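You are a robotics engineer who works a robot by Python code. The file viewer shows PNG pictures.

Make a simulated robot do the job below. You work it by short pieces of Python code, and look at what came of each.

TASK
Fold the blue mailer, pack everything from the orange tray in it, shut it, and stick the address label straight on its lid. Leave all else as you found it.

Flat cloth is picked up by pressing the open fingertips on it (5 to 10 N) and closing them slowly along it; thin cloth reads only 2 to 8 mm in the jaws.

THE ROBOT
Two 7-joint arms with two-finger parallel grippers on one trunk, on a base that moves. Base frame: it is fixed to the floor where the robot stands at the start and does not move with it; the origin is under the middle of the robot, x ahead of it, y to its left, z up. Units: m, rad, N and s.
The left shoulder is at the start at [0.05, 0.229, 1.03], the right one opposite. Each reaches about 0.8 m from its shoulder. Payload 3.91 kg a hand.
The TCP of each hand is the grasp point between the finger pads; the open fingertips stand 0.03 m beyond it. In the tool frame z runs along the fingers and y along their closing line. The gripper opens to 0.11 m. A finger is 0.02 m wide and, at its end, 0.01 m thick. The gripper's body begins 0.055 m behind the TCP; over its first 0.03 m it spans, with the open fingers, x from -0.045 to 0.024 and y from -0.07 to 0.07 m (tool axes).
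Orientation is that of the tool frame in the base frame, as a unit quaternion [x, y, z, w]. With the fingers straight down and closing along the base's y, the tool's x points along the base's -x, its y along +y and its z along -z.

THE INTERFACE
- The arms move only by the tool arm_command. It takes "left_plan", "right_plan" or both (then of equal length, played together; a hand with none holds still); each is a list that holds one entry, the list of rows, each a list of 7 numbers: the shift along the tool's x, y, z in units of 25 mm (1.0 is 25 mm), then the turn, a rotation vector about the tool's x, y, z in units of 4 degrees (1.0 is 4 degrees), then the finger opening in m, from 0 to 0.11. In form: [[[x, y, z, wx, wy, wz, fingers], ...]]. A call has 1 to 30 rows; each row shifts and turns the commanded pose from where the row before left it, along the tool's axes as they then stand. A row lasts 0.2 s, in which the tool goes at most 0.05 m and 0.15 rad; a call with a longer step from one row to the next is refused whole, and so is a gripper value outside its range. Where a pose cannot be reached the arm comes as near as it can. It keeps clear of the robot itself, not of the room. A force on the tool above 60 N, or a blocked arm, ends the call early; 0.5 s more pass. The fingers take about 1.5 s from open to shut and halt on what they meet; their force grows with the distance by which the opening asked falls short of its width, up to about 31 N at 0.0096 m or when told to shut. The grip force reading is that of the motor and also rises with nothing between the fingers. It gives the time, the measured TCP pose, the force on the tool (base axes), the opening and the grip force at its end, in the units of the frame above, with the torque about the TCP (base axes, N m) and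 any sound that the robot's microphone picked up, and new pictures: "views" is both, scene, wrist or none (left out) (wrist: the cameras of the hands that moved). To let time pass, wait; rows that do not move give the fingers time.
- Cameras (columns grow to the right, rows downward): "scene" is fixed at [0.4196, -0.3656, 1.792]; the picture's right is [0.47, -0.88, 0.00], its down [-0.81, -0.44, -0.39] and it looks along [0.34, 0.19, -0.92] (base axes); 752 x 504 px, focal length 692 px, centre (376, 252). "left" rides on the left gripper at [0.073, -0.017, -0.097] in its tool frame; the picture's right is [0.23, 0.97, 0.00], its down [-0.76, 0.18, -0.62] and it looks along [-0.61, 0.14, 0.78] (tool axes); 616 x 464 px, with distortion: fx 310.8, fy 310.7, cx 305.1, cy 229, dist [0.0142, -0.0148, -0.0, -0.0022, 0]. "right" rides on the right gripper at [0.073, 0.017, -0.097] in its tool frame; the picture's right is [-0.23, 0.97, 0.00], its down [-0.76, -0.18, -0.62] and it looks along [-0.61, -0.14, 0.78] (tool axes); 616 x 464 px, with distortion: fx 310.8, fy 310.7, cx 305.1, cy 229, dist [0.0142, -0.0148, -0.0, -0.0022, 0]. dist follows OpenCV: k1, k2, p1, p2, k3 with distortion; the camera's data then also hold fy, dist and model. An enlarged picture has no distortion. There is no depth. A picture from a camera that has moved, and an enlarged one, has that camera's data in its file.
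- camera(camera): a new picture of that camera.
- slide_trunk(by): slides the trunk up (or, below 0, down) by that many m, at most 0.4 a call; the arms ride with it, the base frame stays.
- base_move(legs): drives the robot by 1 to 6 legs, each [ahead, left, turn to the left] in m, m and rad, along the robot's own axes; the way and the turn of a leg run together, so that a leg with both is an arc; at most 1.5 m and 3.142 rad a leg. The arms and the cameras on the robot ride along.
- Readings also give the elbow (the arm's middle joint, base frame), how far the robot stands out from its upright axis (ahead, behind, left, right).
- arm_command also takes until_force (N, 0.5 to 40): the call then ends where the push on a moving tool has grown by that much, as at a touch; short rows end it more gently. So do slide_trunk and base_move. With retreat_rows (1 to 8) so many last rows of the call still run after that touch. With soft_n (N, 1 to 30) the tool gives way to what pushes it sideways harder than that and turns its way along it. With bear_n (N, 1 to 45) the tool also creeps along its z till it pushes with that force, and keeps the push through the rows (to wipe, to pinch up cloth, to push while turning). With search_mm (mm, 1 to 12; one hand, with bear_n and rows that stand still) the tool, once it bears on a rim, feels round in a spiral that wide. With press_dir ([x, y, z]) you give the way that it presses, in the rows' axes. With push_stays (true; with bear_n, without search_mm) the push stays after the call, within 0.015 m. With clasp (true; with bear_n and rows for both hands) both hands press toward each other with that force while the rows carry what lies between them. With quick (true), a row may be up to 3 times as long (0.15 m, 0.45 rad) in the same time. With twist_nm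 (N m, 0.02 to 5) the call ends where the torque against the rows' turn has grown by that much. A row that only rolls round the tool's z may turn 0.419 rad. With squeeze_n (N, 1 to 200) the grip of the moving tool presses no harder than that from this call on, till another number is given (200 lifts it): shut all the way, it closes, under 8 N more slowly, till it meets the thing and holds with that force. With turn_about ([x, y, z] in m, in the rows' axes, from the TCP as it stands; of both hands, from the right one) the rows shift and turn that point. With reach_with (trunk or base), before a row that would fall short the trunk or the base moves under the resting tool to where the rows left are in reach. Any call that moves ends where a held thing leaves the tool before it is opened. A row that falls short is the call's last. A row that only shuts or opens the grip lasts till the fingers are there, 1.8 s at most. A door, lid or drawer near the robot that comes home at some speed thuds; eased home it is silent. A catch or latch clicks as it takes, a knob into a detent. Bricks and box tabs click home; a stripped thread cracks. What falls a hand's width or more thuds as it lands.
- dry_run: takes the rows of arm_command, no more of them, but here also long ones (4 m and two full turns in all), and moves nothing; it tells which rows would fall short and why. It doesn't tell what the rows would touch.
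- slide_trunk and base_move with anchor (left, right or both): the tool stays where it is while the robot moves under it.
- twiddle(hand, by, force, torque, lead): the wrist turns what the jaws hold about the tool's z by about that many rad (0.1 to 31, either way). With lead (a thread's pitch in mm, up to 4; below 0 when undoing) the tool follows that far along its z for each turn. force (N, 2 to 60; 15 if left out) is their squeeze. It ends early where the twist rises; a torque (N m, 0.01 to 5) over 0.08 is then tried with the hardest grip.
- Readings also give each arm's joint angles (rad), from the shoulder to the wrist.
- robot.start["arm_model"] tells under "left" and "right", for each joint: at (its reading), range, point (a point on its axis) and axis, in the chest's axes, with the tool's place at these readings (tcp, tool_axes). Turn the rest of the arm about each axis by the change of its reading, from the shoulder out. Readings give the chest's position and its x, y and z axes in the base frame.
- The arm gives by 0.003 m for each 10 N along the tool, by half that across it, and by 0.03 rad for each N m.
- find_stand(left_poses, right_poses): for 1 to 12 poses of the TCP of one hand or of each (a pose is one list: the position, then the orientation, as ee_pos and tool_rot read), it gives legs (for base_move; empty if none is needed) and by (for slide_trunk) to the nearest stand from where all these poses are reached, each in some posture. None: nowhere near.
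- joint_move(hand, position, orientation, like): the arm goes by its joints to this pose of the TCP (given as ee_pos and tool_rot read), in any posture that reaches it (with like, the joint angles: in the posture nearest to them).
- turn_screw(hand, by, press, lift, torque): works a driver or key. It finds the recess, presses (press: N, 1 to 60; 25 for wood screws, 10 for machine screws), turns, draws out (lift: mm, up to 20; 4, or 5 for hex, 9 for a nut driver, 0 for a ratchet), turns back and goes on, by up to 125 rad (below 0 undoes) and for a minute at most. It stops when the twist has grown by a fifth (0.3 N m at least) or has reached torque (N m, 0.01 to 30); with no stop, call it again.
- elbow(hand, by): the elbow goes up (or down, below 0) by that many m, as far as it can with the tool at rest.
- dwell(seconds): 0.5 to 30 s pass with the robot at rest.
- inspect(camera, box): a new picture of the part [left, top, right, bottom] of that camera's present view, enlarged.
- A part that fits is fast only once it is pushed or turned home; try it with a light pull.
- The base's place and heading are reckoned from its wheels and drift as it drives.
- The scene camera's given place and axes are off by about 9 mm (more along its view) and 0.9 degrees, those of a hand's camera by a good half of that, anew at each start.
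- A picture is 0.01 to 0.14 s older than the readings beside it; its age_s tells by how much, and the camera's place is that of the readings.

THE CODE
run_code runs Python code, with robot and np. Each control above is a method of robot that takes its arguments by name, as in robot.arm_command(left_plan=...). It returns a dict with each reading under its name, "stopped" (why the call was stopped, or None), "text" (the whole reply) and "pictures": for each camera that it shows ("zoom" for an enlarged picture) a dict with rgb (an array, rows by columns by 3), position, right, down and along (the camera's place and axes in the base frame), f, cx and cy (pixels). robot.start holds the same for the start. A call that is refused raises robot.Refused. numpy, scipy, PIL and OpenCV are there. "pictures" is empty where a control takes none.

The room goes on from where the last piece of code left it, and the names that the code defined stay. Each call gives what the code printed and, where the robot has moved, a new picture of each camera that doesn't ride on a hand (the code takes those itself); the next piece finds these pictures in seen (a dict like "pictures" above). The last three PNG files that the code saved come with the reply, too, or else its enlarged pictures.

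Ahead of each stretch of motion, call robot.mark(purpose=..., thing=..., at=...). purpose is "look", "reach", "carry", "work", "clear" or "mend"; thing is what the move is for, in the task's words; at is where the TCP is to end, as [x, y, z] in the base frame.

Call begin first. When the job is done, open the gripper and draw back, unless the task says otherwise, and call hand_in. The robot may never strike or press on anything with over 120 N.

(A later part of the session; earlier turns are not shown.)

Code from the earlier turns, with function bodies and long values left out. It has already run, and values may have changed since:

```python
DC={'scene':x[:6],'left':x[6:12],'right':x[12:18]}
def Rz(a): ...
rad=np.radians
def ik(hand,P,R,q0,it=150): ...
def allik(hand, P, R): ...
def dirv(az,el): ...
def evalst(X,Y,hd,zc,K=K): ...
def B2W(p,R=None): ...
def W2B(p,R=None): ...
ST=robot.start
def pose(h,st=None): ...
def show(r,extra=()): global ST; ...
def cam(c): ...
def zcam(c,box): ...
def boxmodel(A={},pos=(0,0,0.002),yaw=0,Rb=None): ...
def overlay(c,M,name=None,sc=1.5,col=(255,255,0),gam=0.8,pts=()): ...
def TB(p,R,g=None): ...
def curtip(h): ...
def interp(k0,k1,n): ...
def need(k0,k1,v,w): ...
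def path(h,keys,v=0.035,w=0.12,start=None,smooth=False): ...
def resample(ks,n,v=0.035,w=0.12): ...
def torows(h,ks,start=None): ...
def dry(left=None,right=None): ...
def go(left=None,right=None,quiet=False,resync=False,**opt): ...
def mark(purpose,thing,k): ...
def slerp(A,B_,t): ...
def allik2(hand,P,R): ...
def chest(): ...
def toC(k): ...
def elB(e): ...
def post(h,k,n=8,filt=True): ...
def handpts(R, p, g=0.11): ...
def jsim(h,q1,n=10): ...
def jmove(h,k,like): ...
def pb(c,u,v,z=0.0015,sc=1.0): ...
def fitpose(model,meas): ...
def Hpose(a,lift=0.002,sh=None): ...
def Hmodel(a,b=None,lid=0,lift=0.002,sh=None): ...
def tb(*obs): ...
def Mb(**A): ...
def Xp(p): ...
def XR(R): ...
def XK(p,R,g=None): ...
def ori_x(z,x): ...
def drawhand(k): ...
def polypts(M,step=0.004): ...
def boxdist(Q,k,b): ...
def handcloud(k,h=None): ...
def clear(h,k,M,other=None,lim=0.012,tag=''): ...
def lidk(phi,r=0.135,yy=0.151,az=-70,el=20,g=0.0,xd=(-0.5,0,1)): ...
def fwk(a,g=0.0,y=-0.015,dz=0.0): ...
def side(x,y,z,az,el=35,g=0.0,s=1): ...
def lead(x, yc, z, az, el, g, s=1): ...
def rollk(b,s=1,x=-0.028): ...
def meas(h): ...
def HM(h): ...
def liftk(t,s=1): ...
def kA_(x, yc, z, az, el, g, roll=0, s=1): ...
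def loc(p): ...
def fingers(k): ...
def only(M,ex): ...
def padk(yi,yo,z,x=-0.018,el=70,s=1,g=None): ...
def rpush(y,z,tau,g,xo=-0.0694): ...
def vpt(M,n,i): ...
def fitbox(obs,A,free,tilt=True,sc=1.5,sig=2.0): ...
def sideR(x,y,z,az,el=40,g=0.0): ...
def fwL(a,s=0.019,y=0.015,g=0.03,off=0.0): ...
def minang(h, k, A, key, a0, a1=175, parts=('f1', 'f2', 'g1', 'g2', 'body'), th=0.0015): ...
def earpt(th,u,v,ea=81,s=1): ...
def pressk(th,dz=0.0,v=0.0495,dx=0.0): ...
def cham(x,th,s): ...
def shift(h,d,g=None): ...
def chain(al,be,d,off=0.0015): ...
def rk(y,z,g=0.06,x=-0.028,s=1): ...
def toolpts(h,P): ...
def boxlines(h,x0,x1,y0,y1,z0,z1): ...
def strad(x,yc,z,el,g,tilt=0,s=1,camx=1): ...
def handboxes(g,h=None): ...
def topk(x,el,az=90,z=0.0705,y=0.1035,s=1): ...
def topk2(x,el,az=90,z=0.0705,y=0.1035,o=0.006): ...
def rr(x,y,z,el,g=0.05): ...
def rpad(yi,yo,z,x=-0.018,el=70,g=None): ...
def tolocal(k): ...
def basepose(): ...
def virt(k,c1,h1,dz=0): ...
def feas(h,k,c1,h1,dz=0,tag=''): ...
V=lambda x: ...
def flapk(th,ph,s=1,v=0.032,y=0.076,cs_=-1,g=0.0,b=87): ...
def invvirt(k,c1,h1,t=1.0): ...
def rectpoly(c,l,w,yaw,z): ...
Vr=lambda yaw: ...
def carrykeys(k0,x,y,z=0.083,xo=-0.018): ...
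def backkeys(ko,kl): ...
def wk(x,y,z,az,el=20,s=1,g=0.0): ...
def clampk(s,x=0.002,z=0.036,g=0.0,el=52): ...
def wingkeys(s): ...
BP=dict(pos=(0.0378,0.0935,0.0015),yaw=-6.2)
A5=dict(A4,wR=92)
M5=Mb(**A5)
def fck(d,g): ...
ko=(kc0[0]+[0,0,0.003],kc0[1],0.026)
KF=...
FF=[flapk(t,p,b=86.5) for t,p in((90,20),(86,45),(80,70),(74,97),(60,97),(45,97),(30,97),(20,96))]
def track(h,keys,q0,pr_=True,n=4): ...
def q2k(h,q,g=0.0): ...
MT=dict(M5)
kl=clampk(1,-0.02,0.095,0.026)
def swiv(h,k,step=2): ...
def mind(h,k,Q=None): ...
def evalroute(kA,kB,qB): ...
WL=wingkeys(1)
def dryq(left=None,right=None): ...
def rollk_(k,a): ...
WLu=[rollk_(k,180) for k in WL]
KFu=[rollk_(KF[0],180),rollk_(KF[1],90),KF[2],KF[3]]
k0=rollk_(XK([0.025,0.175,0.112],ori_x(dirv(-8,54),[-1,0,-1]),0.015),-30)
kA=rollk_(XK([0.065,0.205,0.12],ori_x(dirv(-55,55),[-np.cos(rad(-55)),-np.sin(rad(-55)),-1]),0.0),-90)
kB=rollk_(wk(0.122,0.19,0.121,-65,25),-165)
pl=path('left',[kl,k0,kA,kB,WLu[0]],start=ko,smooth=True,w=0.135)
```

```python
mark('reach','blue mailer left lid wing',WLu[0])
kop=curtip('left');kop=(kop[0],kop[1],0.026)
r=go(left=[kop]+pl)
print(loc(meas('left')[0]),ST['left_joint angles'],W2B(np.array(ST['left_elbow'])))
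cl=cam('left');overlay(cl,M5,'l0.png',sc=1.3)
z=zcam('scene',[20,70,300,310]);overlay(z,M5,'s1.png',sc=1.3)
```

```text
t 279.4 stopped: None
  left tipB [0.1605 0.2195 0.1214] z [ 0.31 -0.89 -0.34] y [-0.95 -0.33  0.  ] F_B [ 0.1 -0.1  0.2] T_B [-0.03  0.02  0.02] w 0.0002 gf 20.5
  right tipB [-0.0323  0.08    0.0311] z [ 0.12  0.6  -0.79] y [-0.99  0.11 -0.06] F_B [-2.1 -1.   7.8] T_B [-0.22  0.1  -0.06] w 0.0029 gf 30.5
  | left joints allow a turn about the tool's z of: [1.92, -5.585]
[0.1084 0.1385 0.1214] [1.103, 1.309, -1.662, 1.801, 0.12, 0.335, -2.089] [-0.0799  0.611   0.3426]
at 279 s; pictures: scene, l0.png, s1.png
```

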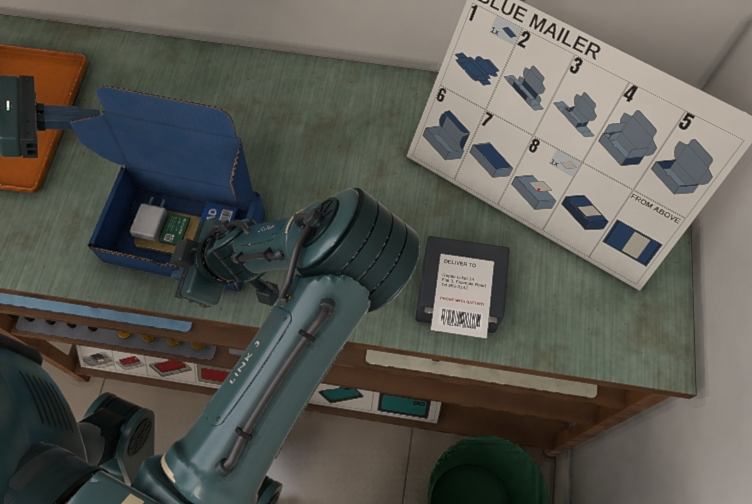

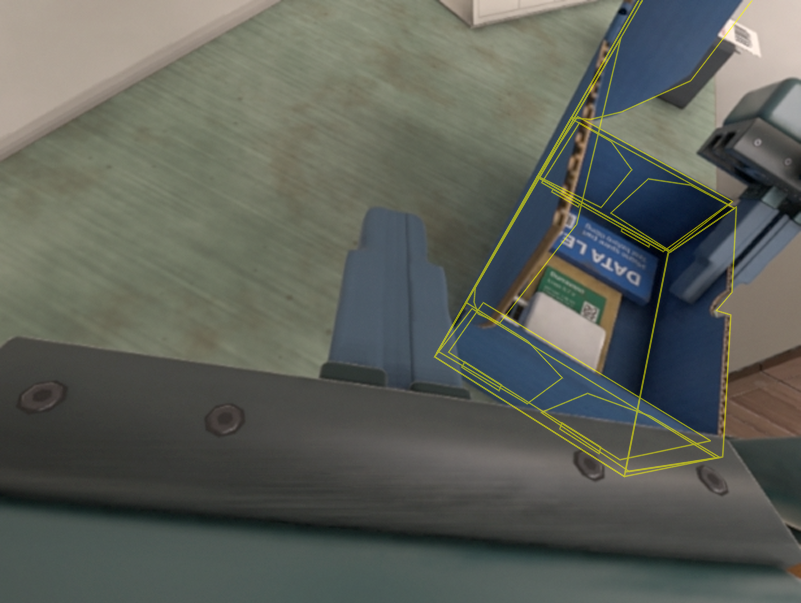

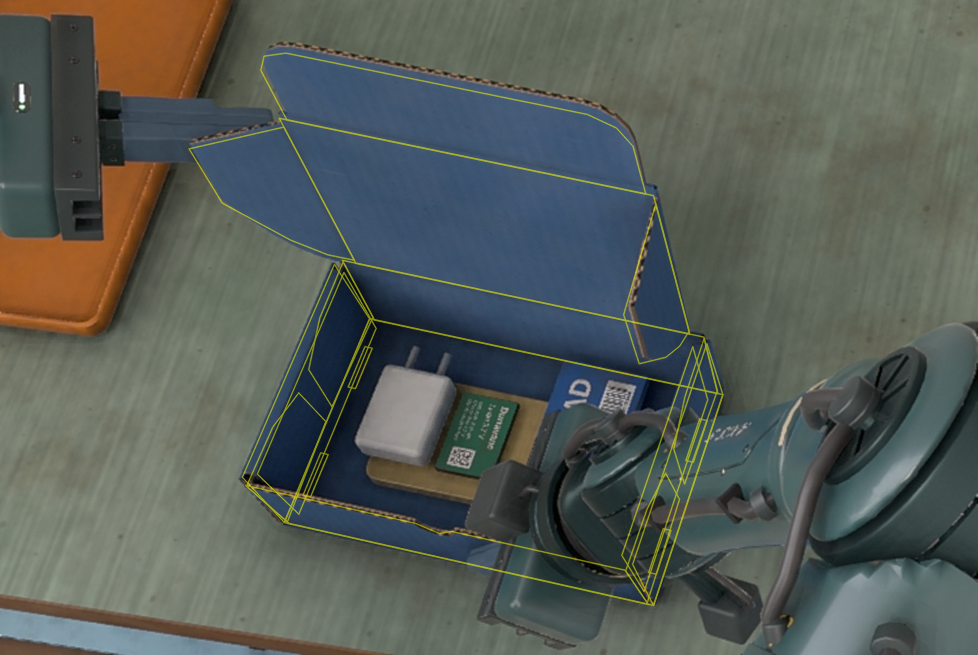

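```python
ps=path('left',WLu[1:],v=0.012,smooth=True);print(len(ps),dryq(left=ps))
mark('work','blue mailer left lid wing',WLu[-1])
n1=9
r=go(left=ps[:n1],until_force=12)
print(loc(meas('left')[0]),ST['left_joint angles'])
cl=cam('left');overlay(cl,Mb(**dict(A5,wL=75)),'l0.png',sc=1.3)
z=zcam('scene',[20,70,300,310]);overlay(z,Mb(**dict(A5,wL=75)),'s1.png',sc=1.3)
```

```text
15 every row is in reach
t 284.0 stopped: None
  left tipB [0.0695 0.1952 0.1202] z [ 0.28 -0.9  -0.34] y [-0.96 -0.3  -0.  ] F_B [ 2.7  2.3 -0.1] T_B [-0.03 -0.03  0.07] w 0.0002 gf 21.3
  right tipB [-0.0324  0.08    0.0318] z [ 0.11  0.6  -0.79] y [-0.99  0.1  -0.06] F_B [-3.  -1.6  7.4] T_B [0.32 0.04 0.18] w 0.0029 gf 30.8
  | left joints allow a turn about the tool's z of: [2.094, -6.109]
  lag left [ 0.0021  0.0035 -0.    ] 0.009
[0.0205 0.1045 0.1202] [0.759, 1.395, -1.41, 2.114, 0.386, 0.147, -2.484]
at 284 s; pictures: scene, l0.png, s1.png
```

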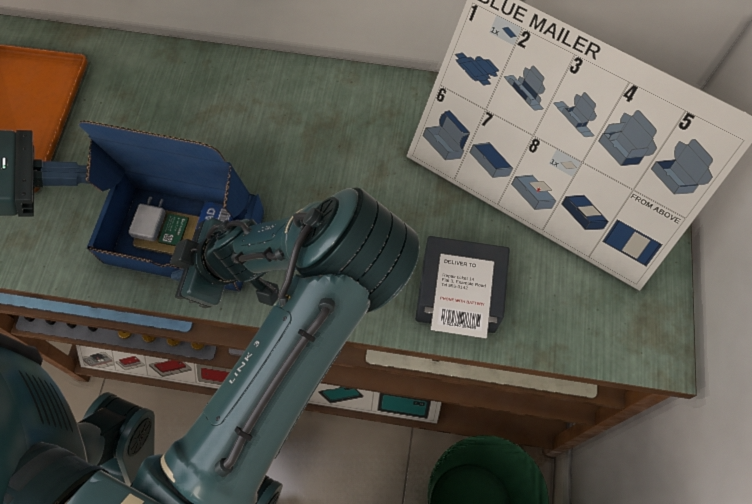

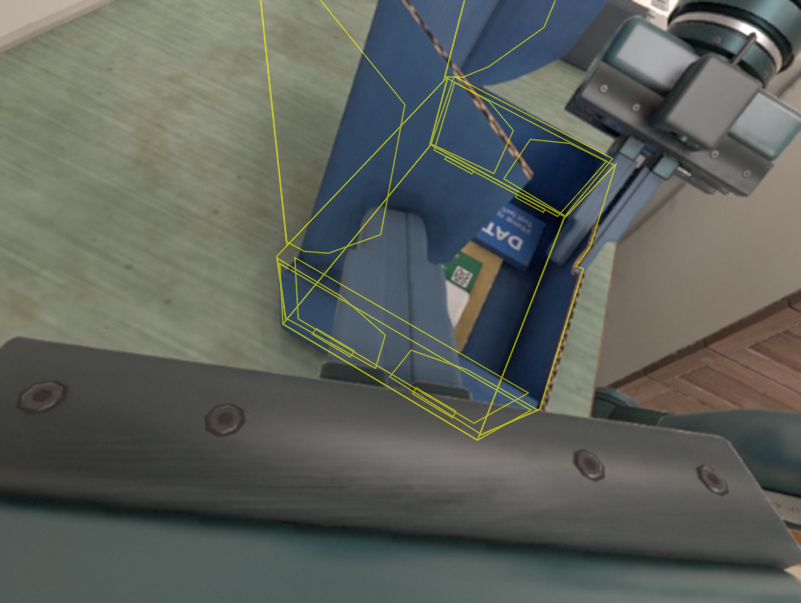

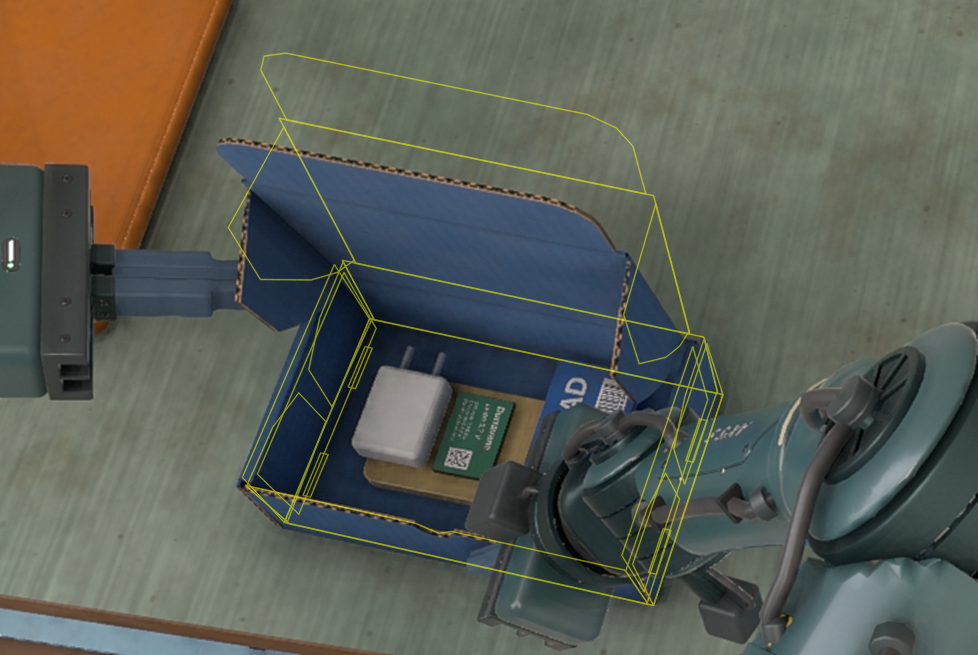

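```python
Mx=Mb(**dict(A5,wL=85,lid=18));overlay(z,Mx,'s1.png',sc=1.3);overlay(cl,Mx,'l0.png',sc=1.3)
for k in ps[8:]: print(loc(k[0]).round(3))
```

```text
[0.019 0.101 0.12 ]
[0.019 0.089 0.12 ]
[0.024 0.079 0.12 ]
[0.031 0.07  0.12 ]
[0.04  0.062 0.12 ]
[0.05  0.056 0.12 ]
[0.061 0.051 0.12 ]
at 284 s; pictures: s1.png, l0.png
```

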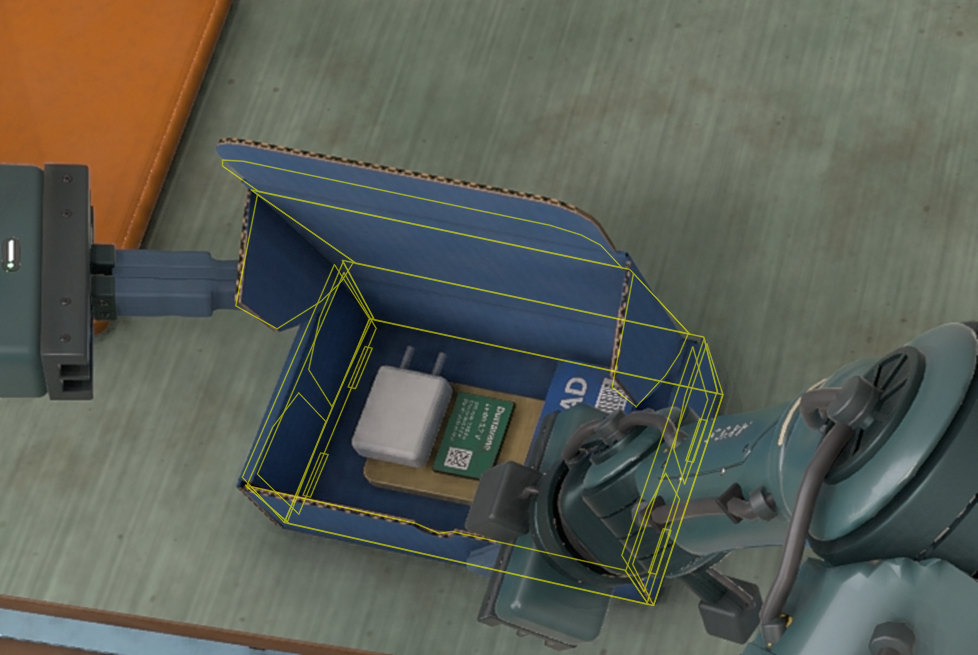

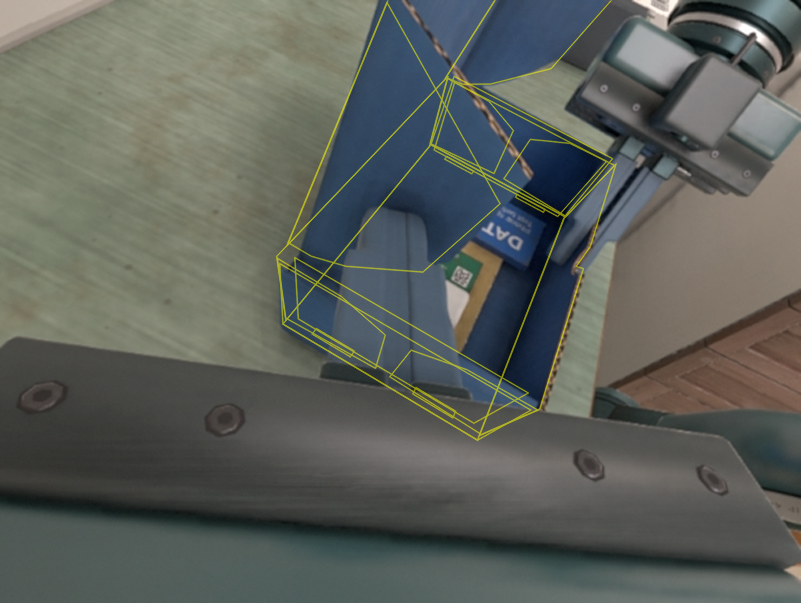

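```python
r=go(left=ps[n1:],until_force=12)
print(loc(meas('left')[0]),ST['left_joint angles'])
Mx=Mb(**dict(A5,wL=170))
cl=cam('left');overlay(cl,Mx,'l0.png',sc=1.3)
z=zcam('scene',[20,70,300,310]);overlay(z,Mx,'s1.png',sc=1.3)
```

```text
t 287.2 stopped: None
  left tipB [0.1054 0.1383 0.1219] z [ 0.35 -0.88 -0.34] y [-0.93 -0.37 -0.  ] F_B [-0.8  1.8  0.2] T_B [-0.01 -0.02  0.04] w 0.0002 gf 21.0
  right tipB [-0.0309  0.0791  0.031 ] z [ 0.12  0.6  -0.79] y [-0.99  0.11 -0.06] F_B [ 0.6 -1.6  7.3] T_B [-0.02  0.05 -0.23] w 0.0029 gf 31.5
  | left joints allow a turn about the tool's z of: [2.443, -6.283]
  lag left [0.0015 0.0008 0.0017] 0.008
[0.0624 0.0518 0.1219] [0.721, 1.18, -1.269, 2.046, 0.414, -0.068, -2.482]
at 287 s; pictures: scene, l0.png, s1.png
```

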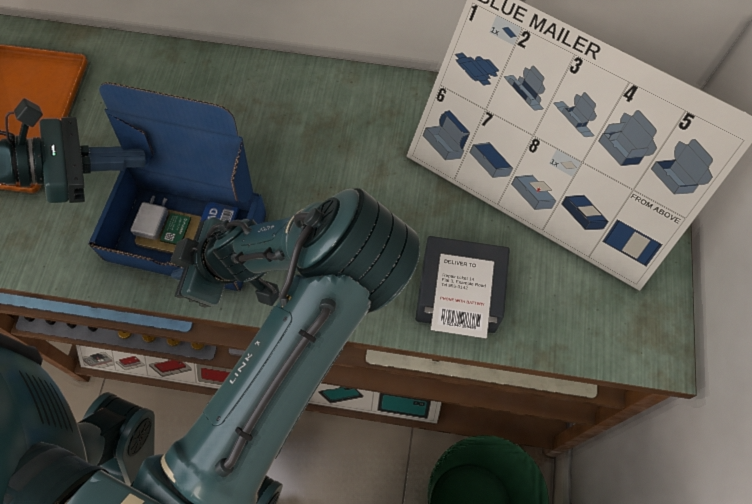

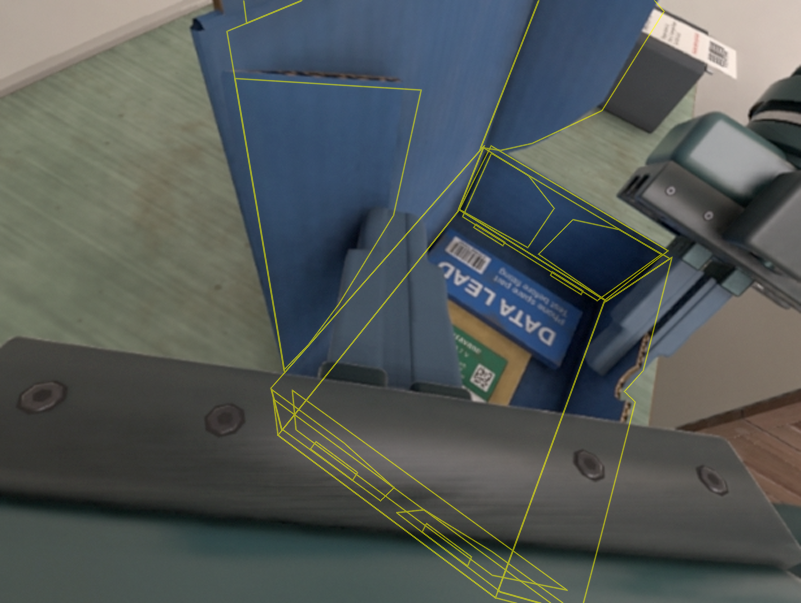

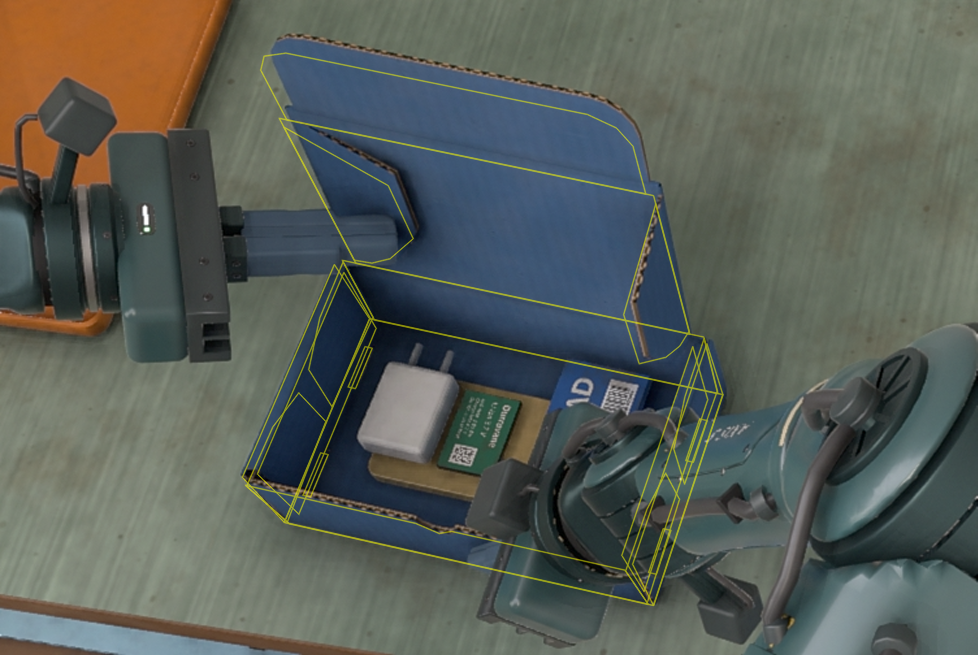

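```python
km=meas('left');
def fingerM(k,h='left'):
    M={}
    for n,b in handboxes(k[2],h).items():
        if n[0] in 'fg':
            for xx in b[:2]: M[n+str(xx)]=np.array([[xx,b[2],b[4]],[xx,b[3],b[4]],[xx,b[3],b[5]],[xx,b[2],b[5]]])@k[1].T+k[0]-0.03*k[1][:,2]
    return M
z2=zcam('scene',[70,125,170,192]);overlay(z2,fingerM(km),'s2.png',sc=1.5,gam=0.6)
z3=zcam('scene',[80,150,280,300]);overlay(z3,{k:v for k,v in Mx.items() if k in('floor','f','b','oL','oR','iL','iR')},'s3.png',sc=1.6,gam=0.6)
```

```text
at 287 s; pictures: s2.png, s3.png
```

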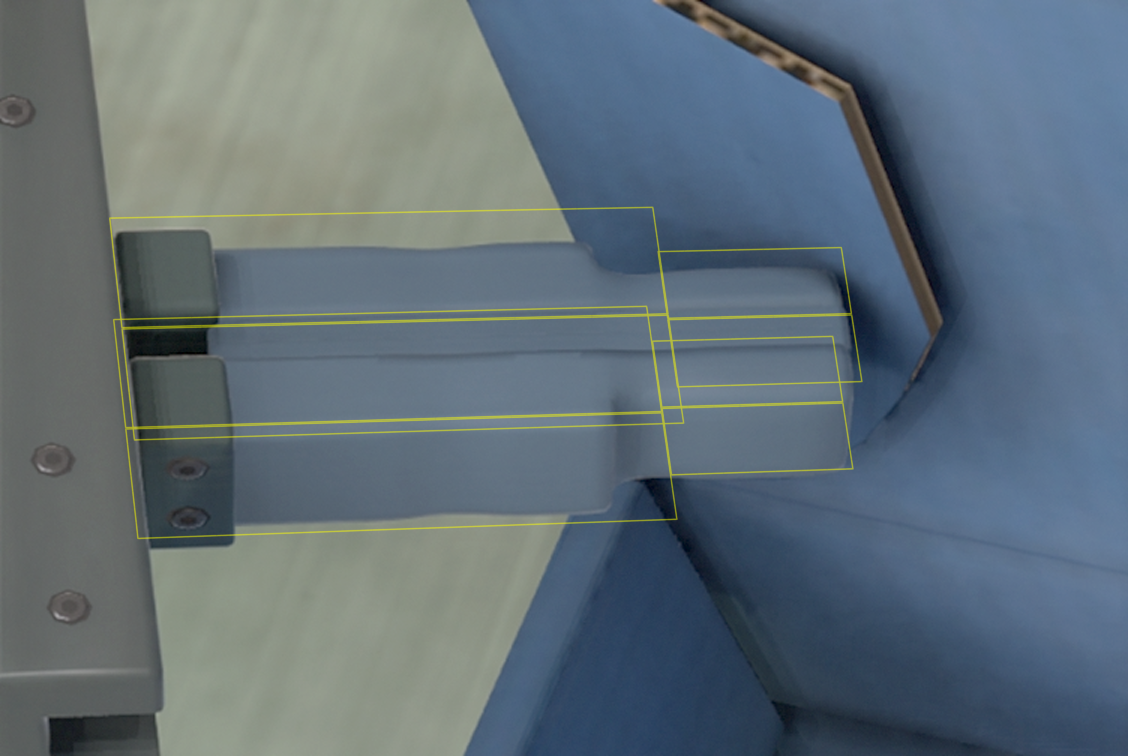

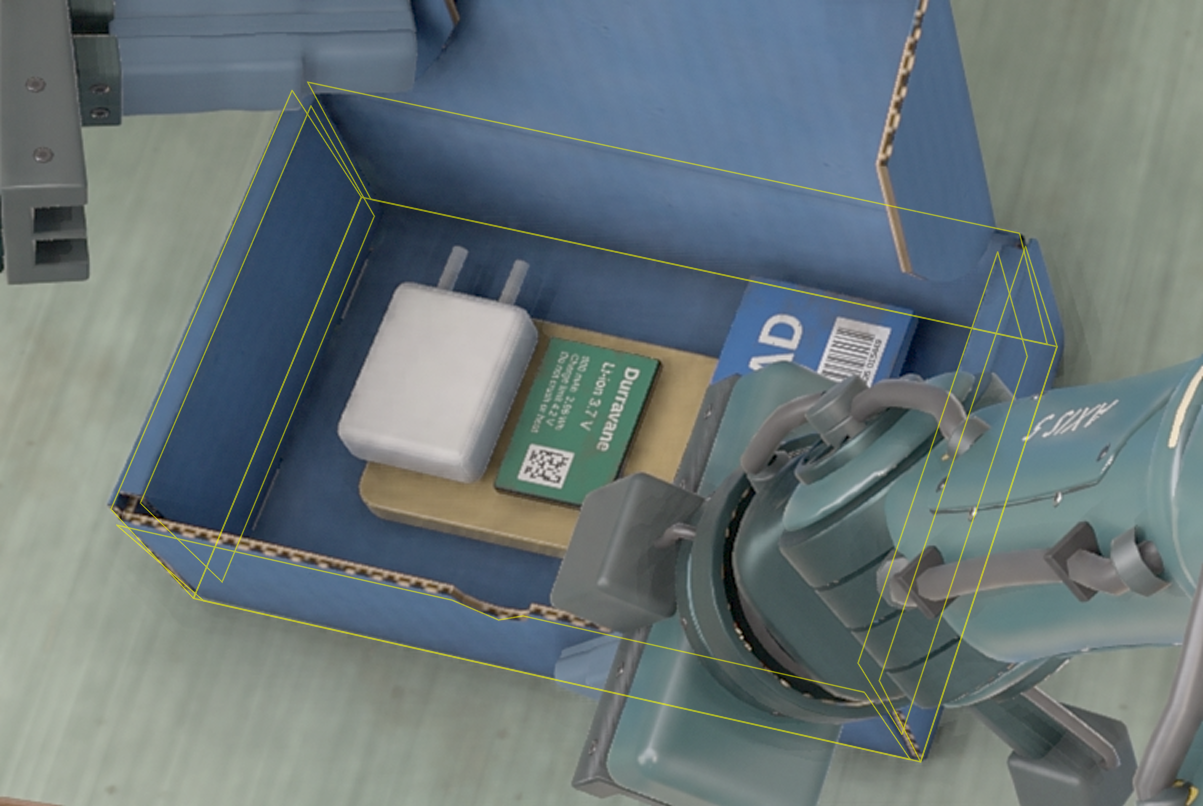

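```python
A6=dict(A5,wL=90,wR=91);M6=Mb(**A6)
kpre=flapk(86.5,0,v=0.036,y=0.122,g=0.026,b=86.5)
k_a=rollk_(wk(-0.006,0.060,0.123,-65),180)
k_b=rollk_(KF[1],120);k_b=(Xp([-0.005,0.135,0.16])+0*k_b[0],k_b[1],0.01)
k_b=XK([-0.005,0.135,0.165],Rz(-rad(BP['yaw']))@rollk_(KF[1],120)[1],0.01)
k_c=XK([0.06,0.145,0.225],Rz(-rad(BP['yaw']))@rollk_(kpre,35)[1],0.026)
pf=path('left',[k_a,k_b,k_c,kpre],smooth=True,w=0.14);print(len(pf),dryq(left=pf))
for i,k in enumerate(pf): clear('left',k,M6 if i>1 else Mb(**dict(A6,wL=[150,115][i])),other=meas('right'),lim=0.015,tag=str(i)+str(loc(k[0]).round(3)))
FF2=[flapk(th,ph,v=0.036,b=86.5) for th,ph in[(86.5,0),(83,30),(80,55),(77,80),(74,100),(60,100),(45,100),(32,100),(23,100)]]
print(dryq(left=pf[1::2]+[pf[-1]]+FF2))
_=track('left',pf[1::2]+[pf[-1]]+FF2,ST['left_joint angles'])
```

```text
23 every row is in reach
0[0.026 0.056 0.122] bench 113 | f2-wL 13
1[0.003 0.068 0.128] bench 117 | f2-wL 12
2[-0.003  0.078  0.133] bench 119 | g2-wL 13
3[-0.005  0.088  0.139] bench 121 | f2-wL 13
4[-0.006  0.097  0.144] bench 118 | f2-wL 12
5[-0.005  0.106  0.149] bench 116 | 
6[-0.003  0.114  0.155] bench 115 | 
7[-0.001  0.121  0.161] bench 116 | 
8[0.002 0.126 0.166] bench 119 | 
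9[0.006 0.131 0.172] bench 123 | 
10[0.011 0.134 0.178] bench 129 | 
11[0.017 0.137 0.184] bench 136 | 
12[0.023 0.139 0.19 ] bench 139 | 
13[0.029 0.14  0.197] bench 142 | 
14[0.036 0.141 0.202] bench 142 | 
15[0.042 0.141 0.208] bench 136 | 
16[0.047 0.141 0.213] bench 132 | 
17[0.052 0.141 0.218] bench 128 | 
18[0.056 0.139 0.222] bench 126 | 
19[0.059 0.137 0.225] bench 125 | 
20[0.06  0.132 0.227] bench 125 | 
21[0.06  0.127 0.228] bench 127 | 
22[0.06  0.122 0.229] bench 131 | 
every row is in reach
[0.003 0.068 0.128] [ 0.59  1.32 -1.23  2.19  0.44  0.01 -2.44] m0.32 err0.000 elbow [-0.11  0.62  0.31]
[-0.005  0.088  0.139] [ 1.04  1.4  -1.71  2.15  0.37  0.24 -2.05] m0.36 err0.000 elbow [-0.1   0.63  0.35]
[-0.005  0.106  0.149] [ 1.18  1.43 -1.84  2.08  0.25  0.44 -1.66] m0.44 err0.000 elbow [-0.11  0.63  0.36]
[-0.001  0.121  0.161] [ 1.24  1.45 -1.88  2.01  0.21  0.6  -1.33] m0.51 err0.000 elbow [-0.11  0.63  0.36]
[0.006 0.131 0.172] [ 1.28  1.44 -1.91  1.94  0.19  0.72 -1.01] m0.57 err0.000 elbow [-0.11  0.63  0.37]
[0.017 0.137 0.184] [ 1.33  1.42 -1.92  1.88  0.19  0.81 -0.7 ] m0.64 err0.000 elbow [-0.1   0.63  0.37]
[0.029 0.14  0.197] [ 1.38  1.39 -1.94  1.81  0.19  0.89 -0.38] m0.63 err0.000 elbow [-0.09  0.62  0.37]
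[0.042 0.141 0.208] [ 1.43  1.36 -1.96  1.75  0.2   0.95 -0.07] m0.61 err0.000 elbow [-0.09  0.62  0.37]
[0.052 0.141 0.218] [ 1.46  1.33 -1.99  1.7   0.23  1.    0.21] m0.58 err0.000 elbow [-0.08  0.61  0.37]
[0.059 0.137 0.225] [ 1.5   1.3  -2.02  1.68  0.26  1.01  0.49] m0.55 err0.000 elbow [-0.07  0.61  0.37]
[0.06  0.127 0.228] [ 1.53  1.28 -2.05  1.69  0.29  1.    0.75] m0.51 err0.000 elbow [-0.06  0.6   0.38]
[0.06  0.122 0.229] [ 1.55  1.27 -2.07  1.7   0.31  0.98  0.88] m0.49 err0.000 elbow [-0.06  0.6   0.38]
[0.06  0.076 0.229] [ 1.53  1.18 -2.04  1.74  0.37  0.87  0.83] m0.52 err0.000 elbow [-0.04  0.58  0.37]
[0.033 0.076 0.221] [ 1.41  1.24 -1.94  1.83  0.32  0.81  0.23] m0.63 err0.000 elbow [-0.06  0.6   0.36]
[0.015 0.076 0.206] [ 1.29  1.27 -1.86  1.87  0.29  0.79 -0.29] m0.64 err0.000 elbow [-0.07  0.6   0.35]
[0.005 0.076 0.188] [ 1.17  1.26 -1.78  1.87  0.27  0.79 -0.82] m0.64 err0.000 elbow [-0.07  0.6   0.34]
[0.002 0.076 0.172] [ 1.07  1.25 -1.71  1.85  0.26  0.8  -1.24] m0.67 err0.000 elbow [-0.07  0.6   0.33]
[-0.022  0.076  0.152] [ 0.96  1.26 -1.68  1.88  0.26  0.78 -1.57] m0.63 err0.000 elbow [-0.08  0.6   0.32]
[-0.042  0.076  0.126] [ 0.85  1.24 -1.64  1.87  0.27  0.79 -1.93] m0.64 err0.000 elbow [-0.08  0.6   0.31]
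[-0.053  0.076  0.099] [ 0.75  1.2  -1.61  1.83  0.27  0.81 -2.21] m0.69 err0.000 elbow [-0.08  0.6   0.29]
[-0.057  0.076  0.079] [ 0.69  1.17 -1.58  1.78  0.26  0.83 -2.4 ] m0.60 err0.000 elbow [-0.09  0.59  0.28]
at 287 s; pictures: scene
```

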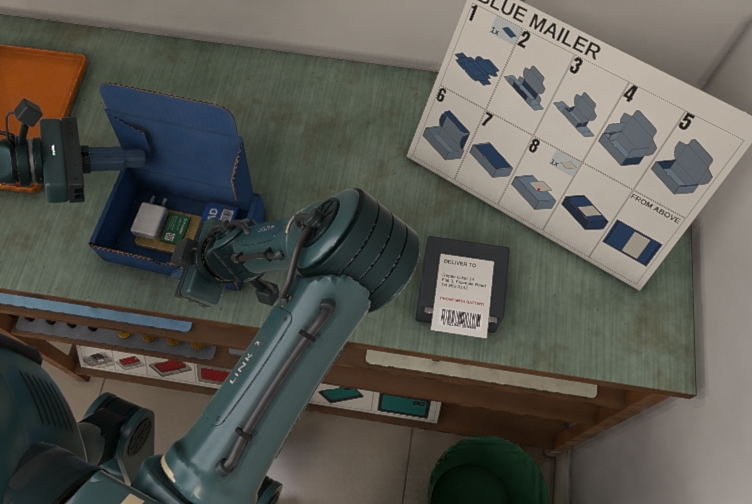

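```python
kpre=flapk(93,0,v=0.036,y=0.122,g=0.028,b=86.5);print(loc(kpre[0]))
k_c=XK([0.065,0.145,0.225],Rz(-rad(BP['yaw']))@rollk_(kpre,35)[1],0.028)
pf=path('left',[k_a,k_b,k_c,kpre],smooth=True,w=0.14);print(len(pf),dryq(left=pf))
mark('reach','blue mailer tuck flap',flapk(93,0,v=0.036,b=86.5))
r=go(left=pf)
print(loc(meas('left')[0]),ST['left_joint angles'])
cl=cam('left');overlay(cl,M6,'l0.png',sc=1.6,gam=0.7)
z=zcam('scene',[20,60,300,300]);overlay(z,M6,'s1.png',sc=1.5,gam=0.7)
cr=cam('right');overlay(cr,M6,'r0.png',sc=1.3)
```

```text
[0.079  0.122  0.2287]
24 every row is in reach
t 292.5 stopped: None
  left tipB [0.131  0.2067 0.2311] z [-0.11 -0.99  0.  ] y [ 0.99 -0.11 -0.05] F_B [ 0.2 -0.7 -1. ] T_B [-0.03  0.01 -0.01] w 0.0273 gf 0.0
  right tipB [-0.031   0.0791  0.031 ] z [ 0.12  0.6  -0.79] y [-0.99  0.11 -0.06] F_B [-0.9 -1.7  8.2] T_B [-0.03  0.06 -0.17] w 0.0029 gf 30.9
  | left joints allow a turn about the tool's z of: [4.189, -2.094]
  lag left [0.0016 0.0005 0.0024] 0.003
[0.0805 0.1227 0.2311] [1.581, 1.21, -2.105, 1.609, 0.34, 1.028, 0.995]
at 293 s; pictures: scene, l0.png, s1.png, r0.png
```

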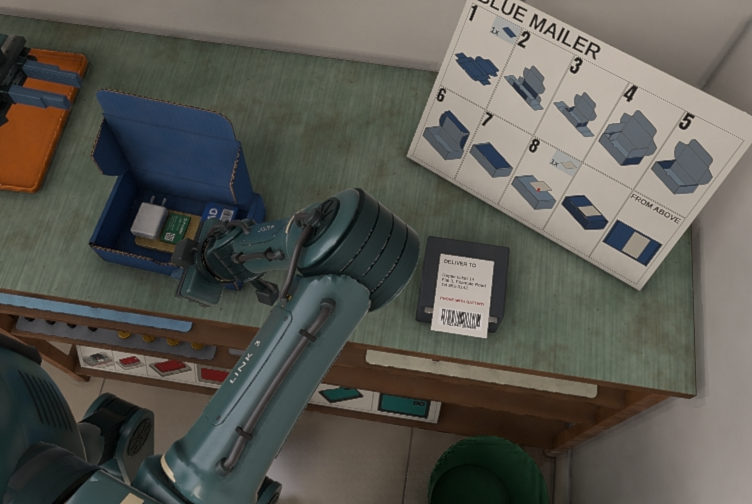

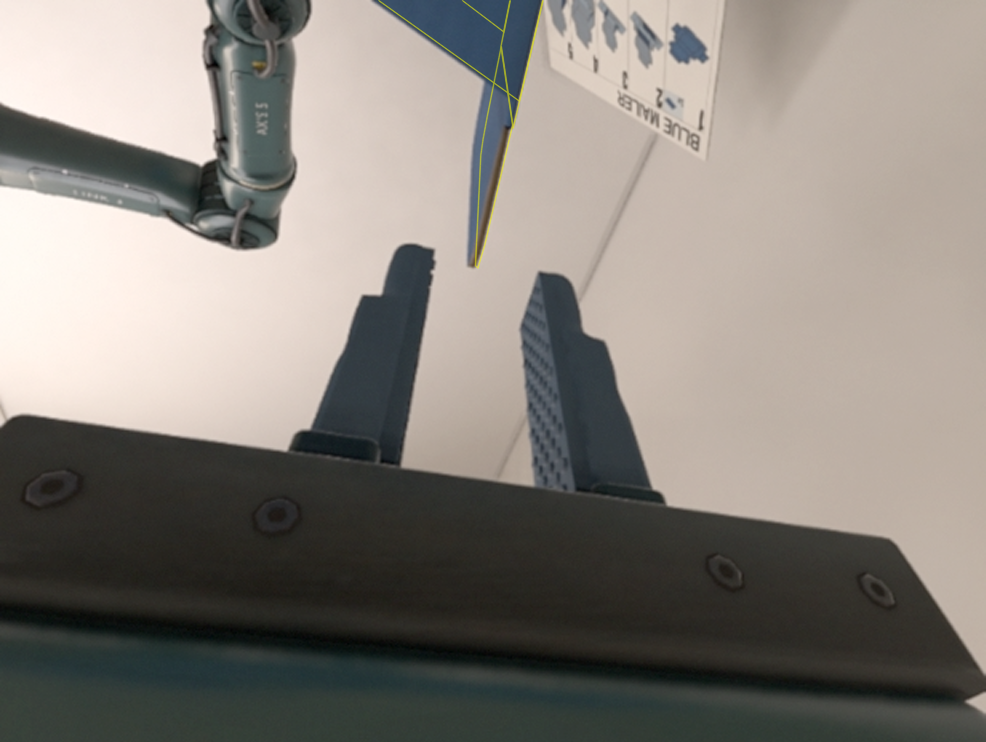

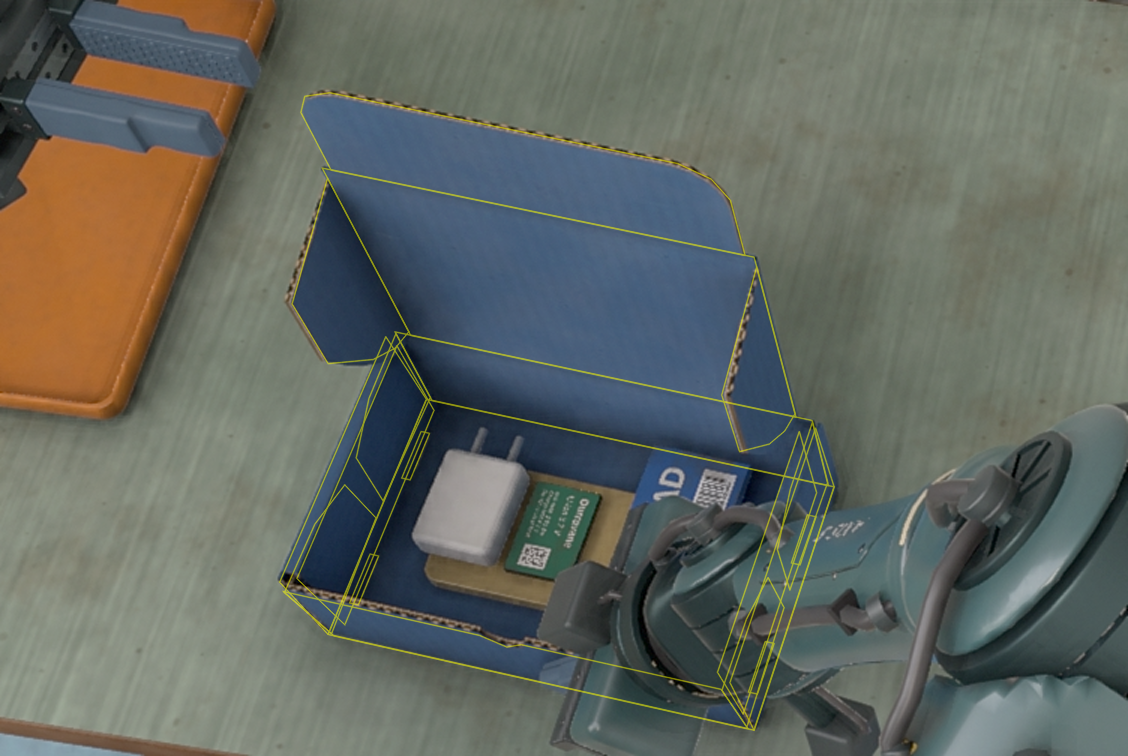

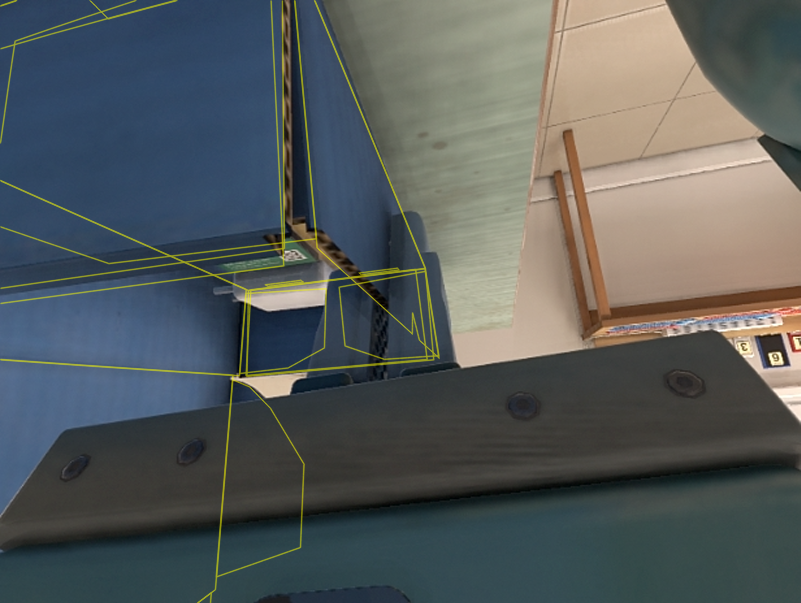

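```python
kg=flapk(92.6,0,v=0.035,y=0.075,g=0.020,b=86.5)
pg=path('left',[kg],v=0.02)
r=go(left=pg+[(kg[0],kg[1],0.0)])
km=meas('left');print(loc(km[0]),ST['left_joint angles'])
cl=cam('left');overlay(cl,M6,'l0.png',sc=1.6,gam=0.7)
z=zcam('scene',[60,60,200,170]);overlay(z,M6,'s1.png',sc=1.5,gam=0.7)
```

```text
t 294.1 stopped: None
  left tipB [0.1245 0.1605 0.2301] z [-0.11 -0.99 -0.  ] y [ 0.99 -0.11 -0.04] F_B [-0.7 -0.2  0.6] T_B [-0.02 -0.05 -0.14] w 0.0021 gf 31.2
  right tipB [-0.031   0.0791  0.031 ] z [ 0.12  0.6  -0.79] y [-0.99  0.11 -0.06] F_B [-1.3 -0.9  7.4] T_B [-0.05  0.05 -0.22] w 0.0029 gf 31.1
  | left joints allow a turn about the tool's z of: [5.061, -2.269]
  lag left [0.0014 0.0008 0.0024] 0.006
[0.0789 0.076  0.2301] [1.545, 1.129, -2.058, 1.655, 0.384, 0.911, 0.949]
at 294 s; pictures: scene, l0.png, s1.png
```

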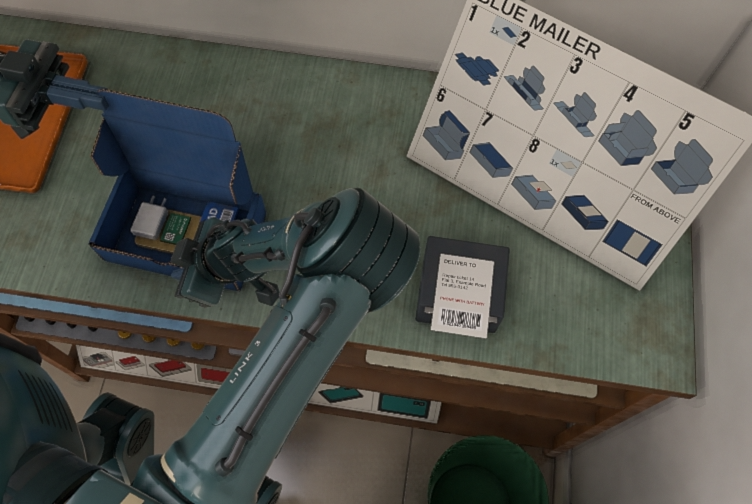

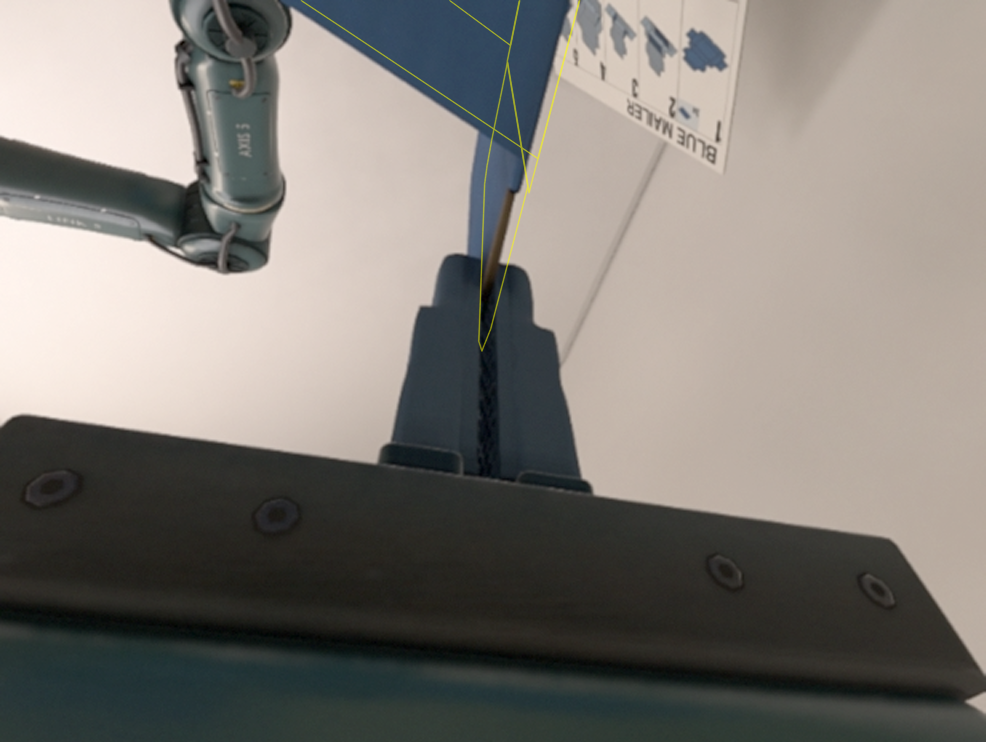

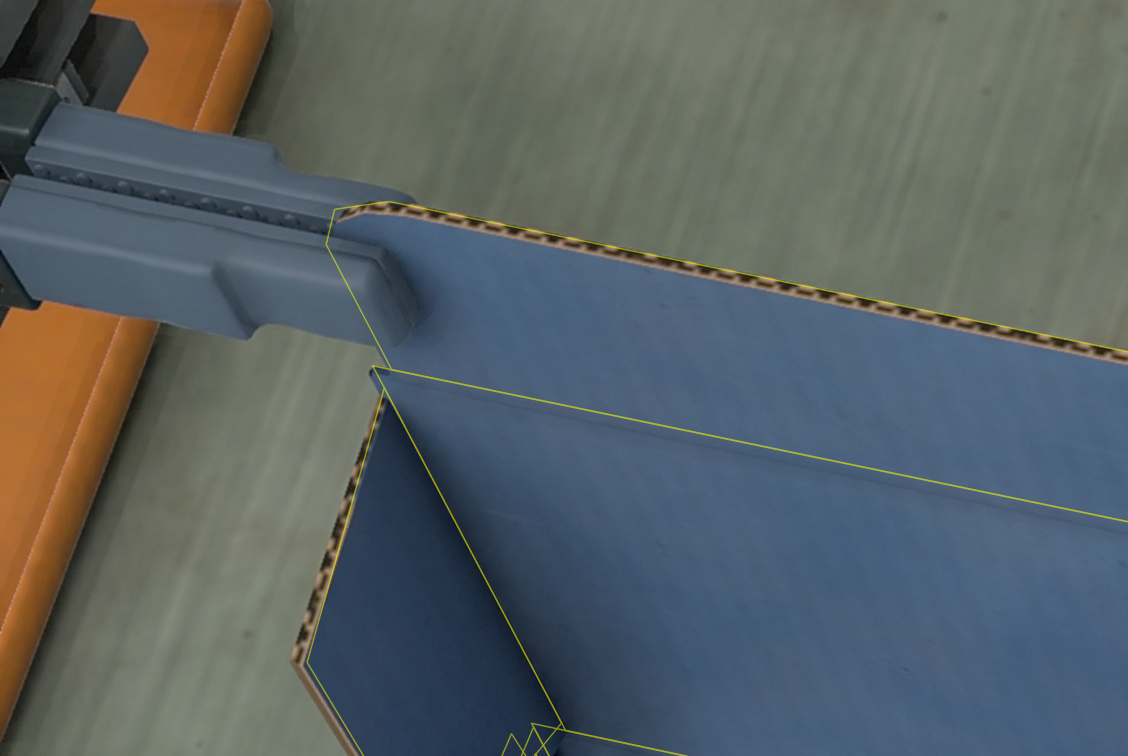

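```python
z=zcam('scene',[60,70,140,130]);overlay(z,{**fingerM(km),'t':M6['t'],'wL':M6['wL'],'lid':M6['lid']},'s1.png',sc=1.5,gam=0.6)
zz=zcam('left',[230,60,390,240]);overlay(zz,{**fingerM(km),'t':M6['t'],'wL':M6['wL']},'l0.png',sc=1.5,gam=0.5)
print(DC)
```

```text
{'scene': array([0.0029, 0.0018, 0.0057, 0.0028, 0.011 , 0.0036]), 'left': array([ 0.0021,  0.0026,  0.0031, -0.001 ,  0.0008, -0.0031]), 'right': array([ 0.001 , -0.0002, -0.0044,  0.0018, -0.0038, -0.0051])}
at 294 s; pictures: s1.png, l0.png
```

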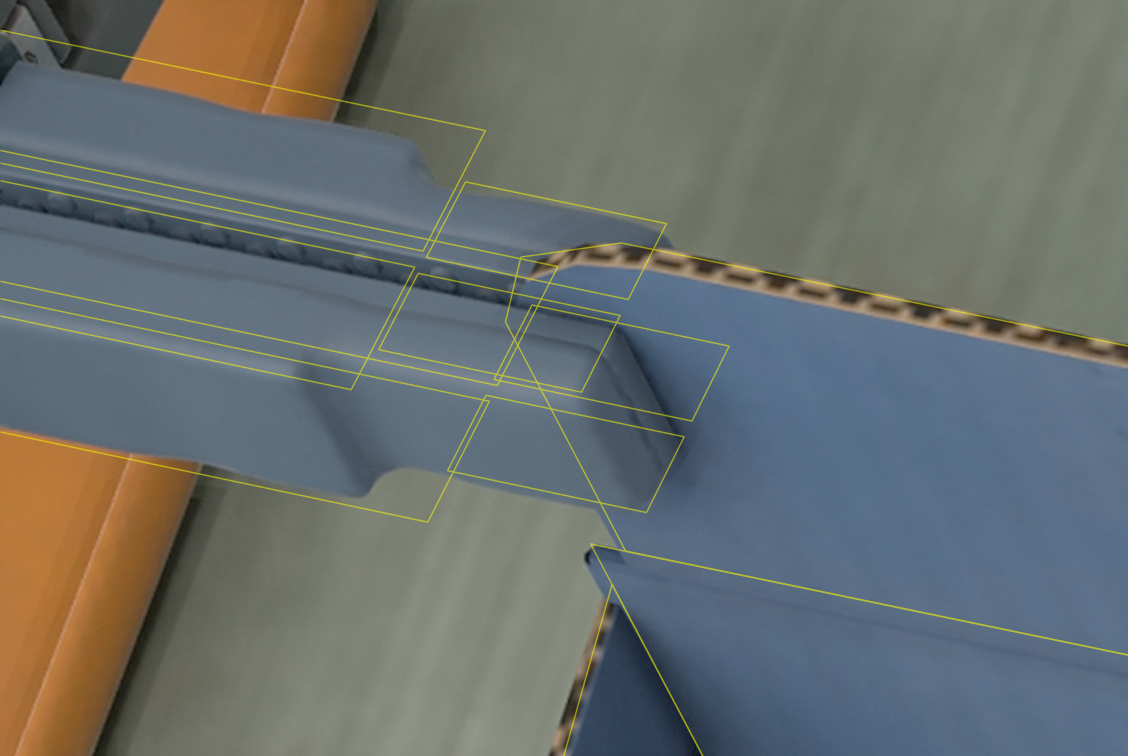

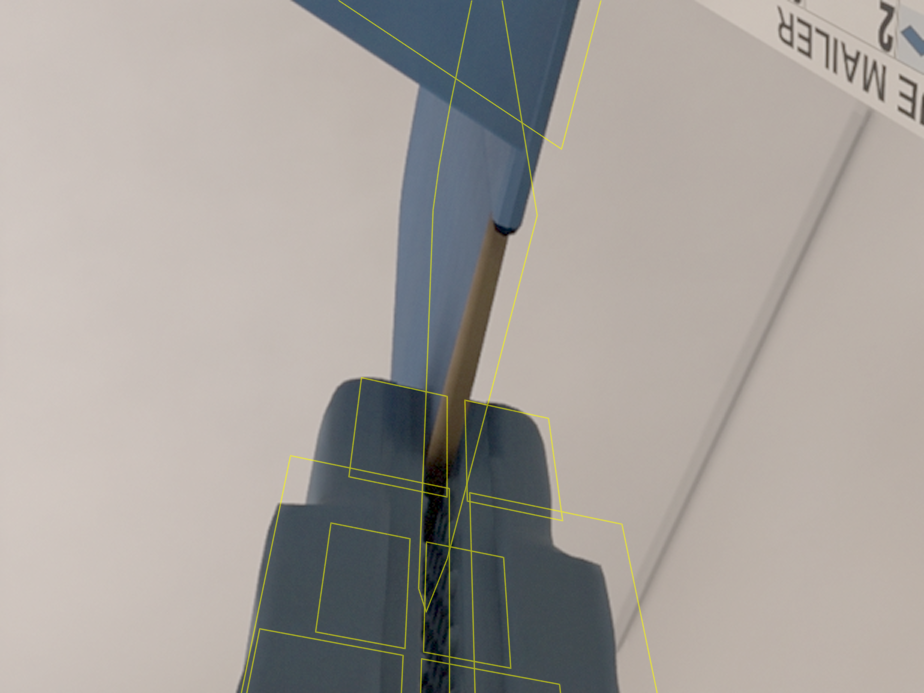

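```python
ERR=meas('left')[0]-curtip('left')[0];print(ERR)
def LM(th,ph,b=86.5,**kw): return Mb(**{**A6,'b':b,'lid':180-b-th,'t':ph,**kw})
def fk2(th,ph,b=86.5,g=0.0,v=0.037,y=0.076):
    k=flapk(th,ph,v=v,y=y,g=g,b=b);return (k[0]-ERR,k[1],k[2])
for th,ph in[(92,0),(86,25),(82,50),(78,75),(76,90),(74,100),(70,100),(66,100)]:
    M_=LM(th,ph);clear('right',meas('right'),only(M_,['t','lid','wR','wL']) if False else {n:M_[n] for n in('t','lid','wR','wL')},lim=0.03,tag='R %d %d'%(th,ph))
    clear('left',flapk(th,ph,v=0.037,b=86.5,g=0.003),{n:M_[n] for n in('lid','wL','oL','f')},other=meas('right'),lim=0.012,tag='   L')
```

```text
[0.0013 0.0008 0.0024]
R 92 0 bench 25 | 
   L bench 134 | 
R 86 25 bench 25 | body-wR 27
   L bench 125 | 
R 82 50 bench 25 | body-wR 20
   L bench 132 | 
R 78 75 bench 25 | body-wR 13, wrist-t 27, wrist-wR 29
   L bench 134 | g2-wL 7
R 76 90 bench 25 | body-t 22, body-wR 10, wrist-t 19, wrist-wR 26
   L bench 119 | f2-wL 5, g2-wL 1
R 74 100 bench 25 | body-t 11, body-wR 6, wrist-t 18, wrist-wR 22
   L bench 110 | f2-wL 0, g2-wL 1
R 70 100 bench 25 | body-t 5, body-wR 0, wrist-t 12, wrist-wR 17
   L bench 105 | f2-wL 0, g2-wL 1
R 66 100 bench 25 | body-t -0, body-wR -5, bump-t 26, wrist-t 8, wrist-wR 14
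   L bench 101 | f2-wL 0, g2-wL 1
at 294 s; pictures: none, as the robot has not moved
```

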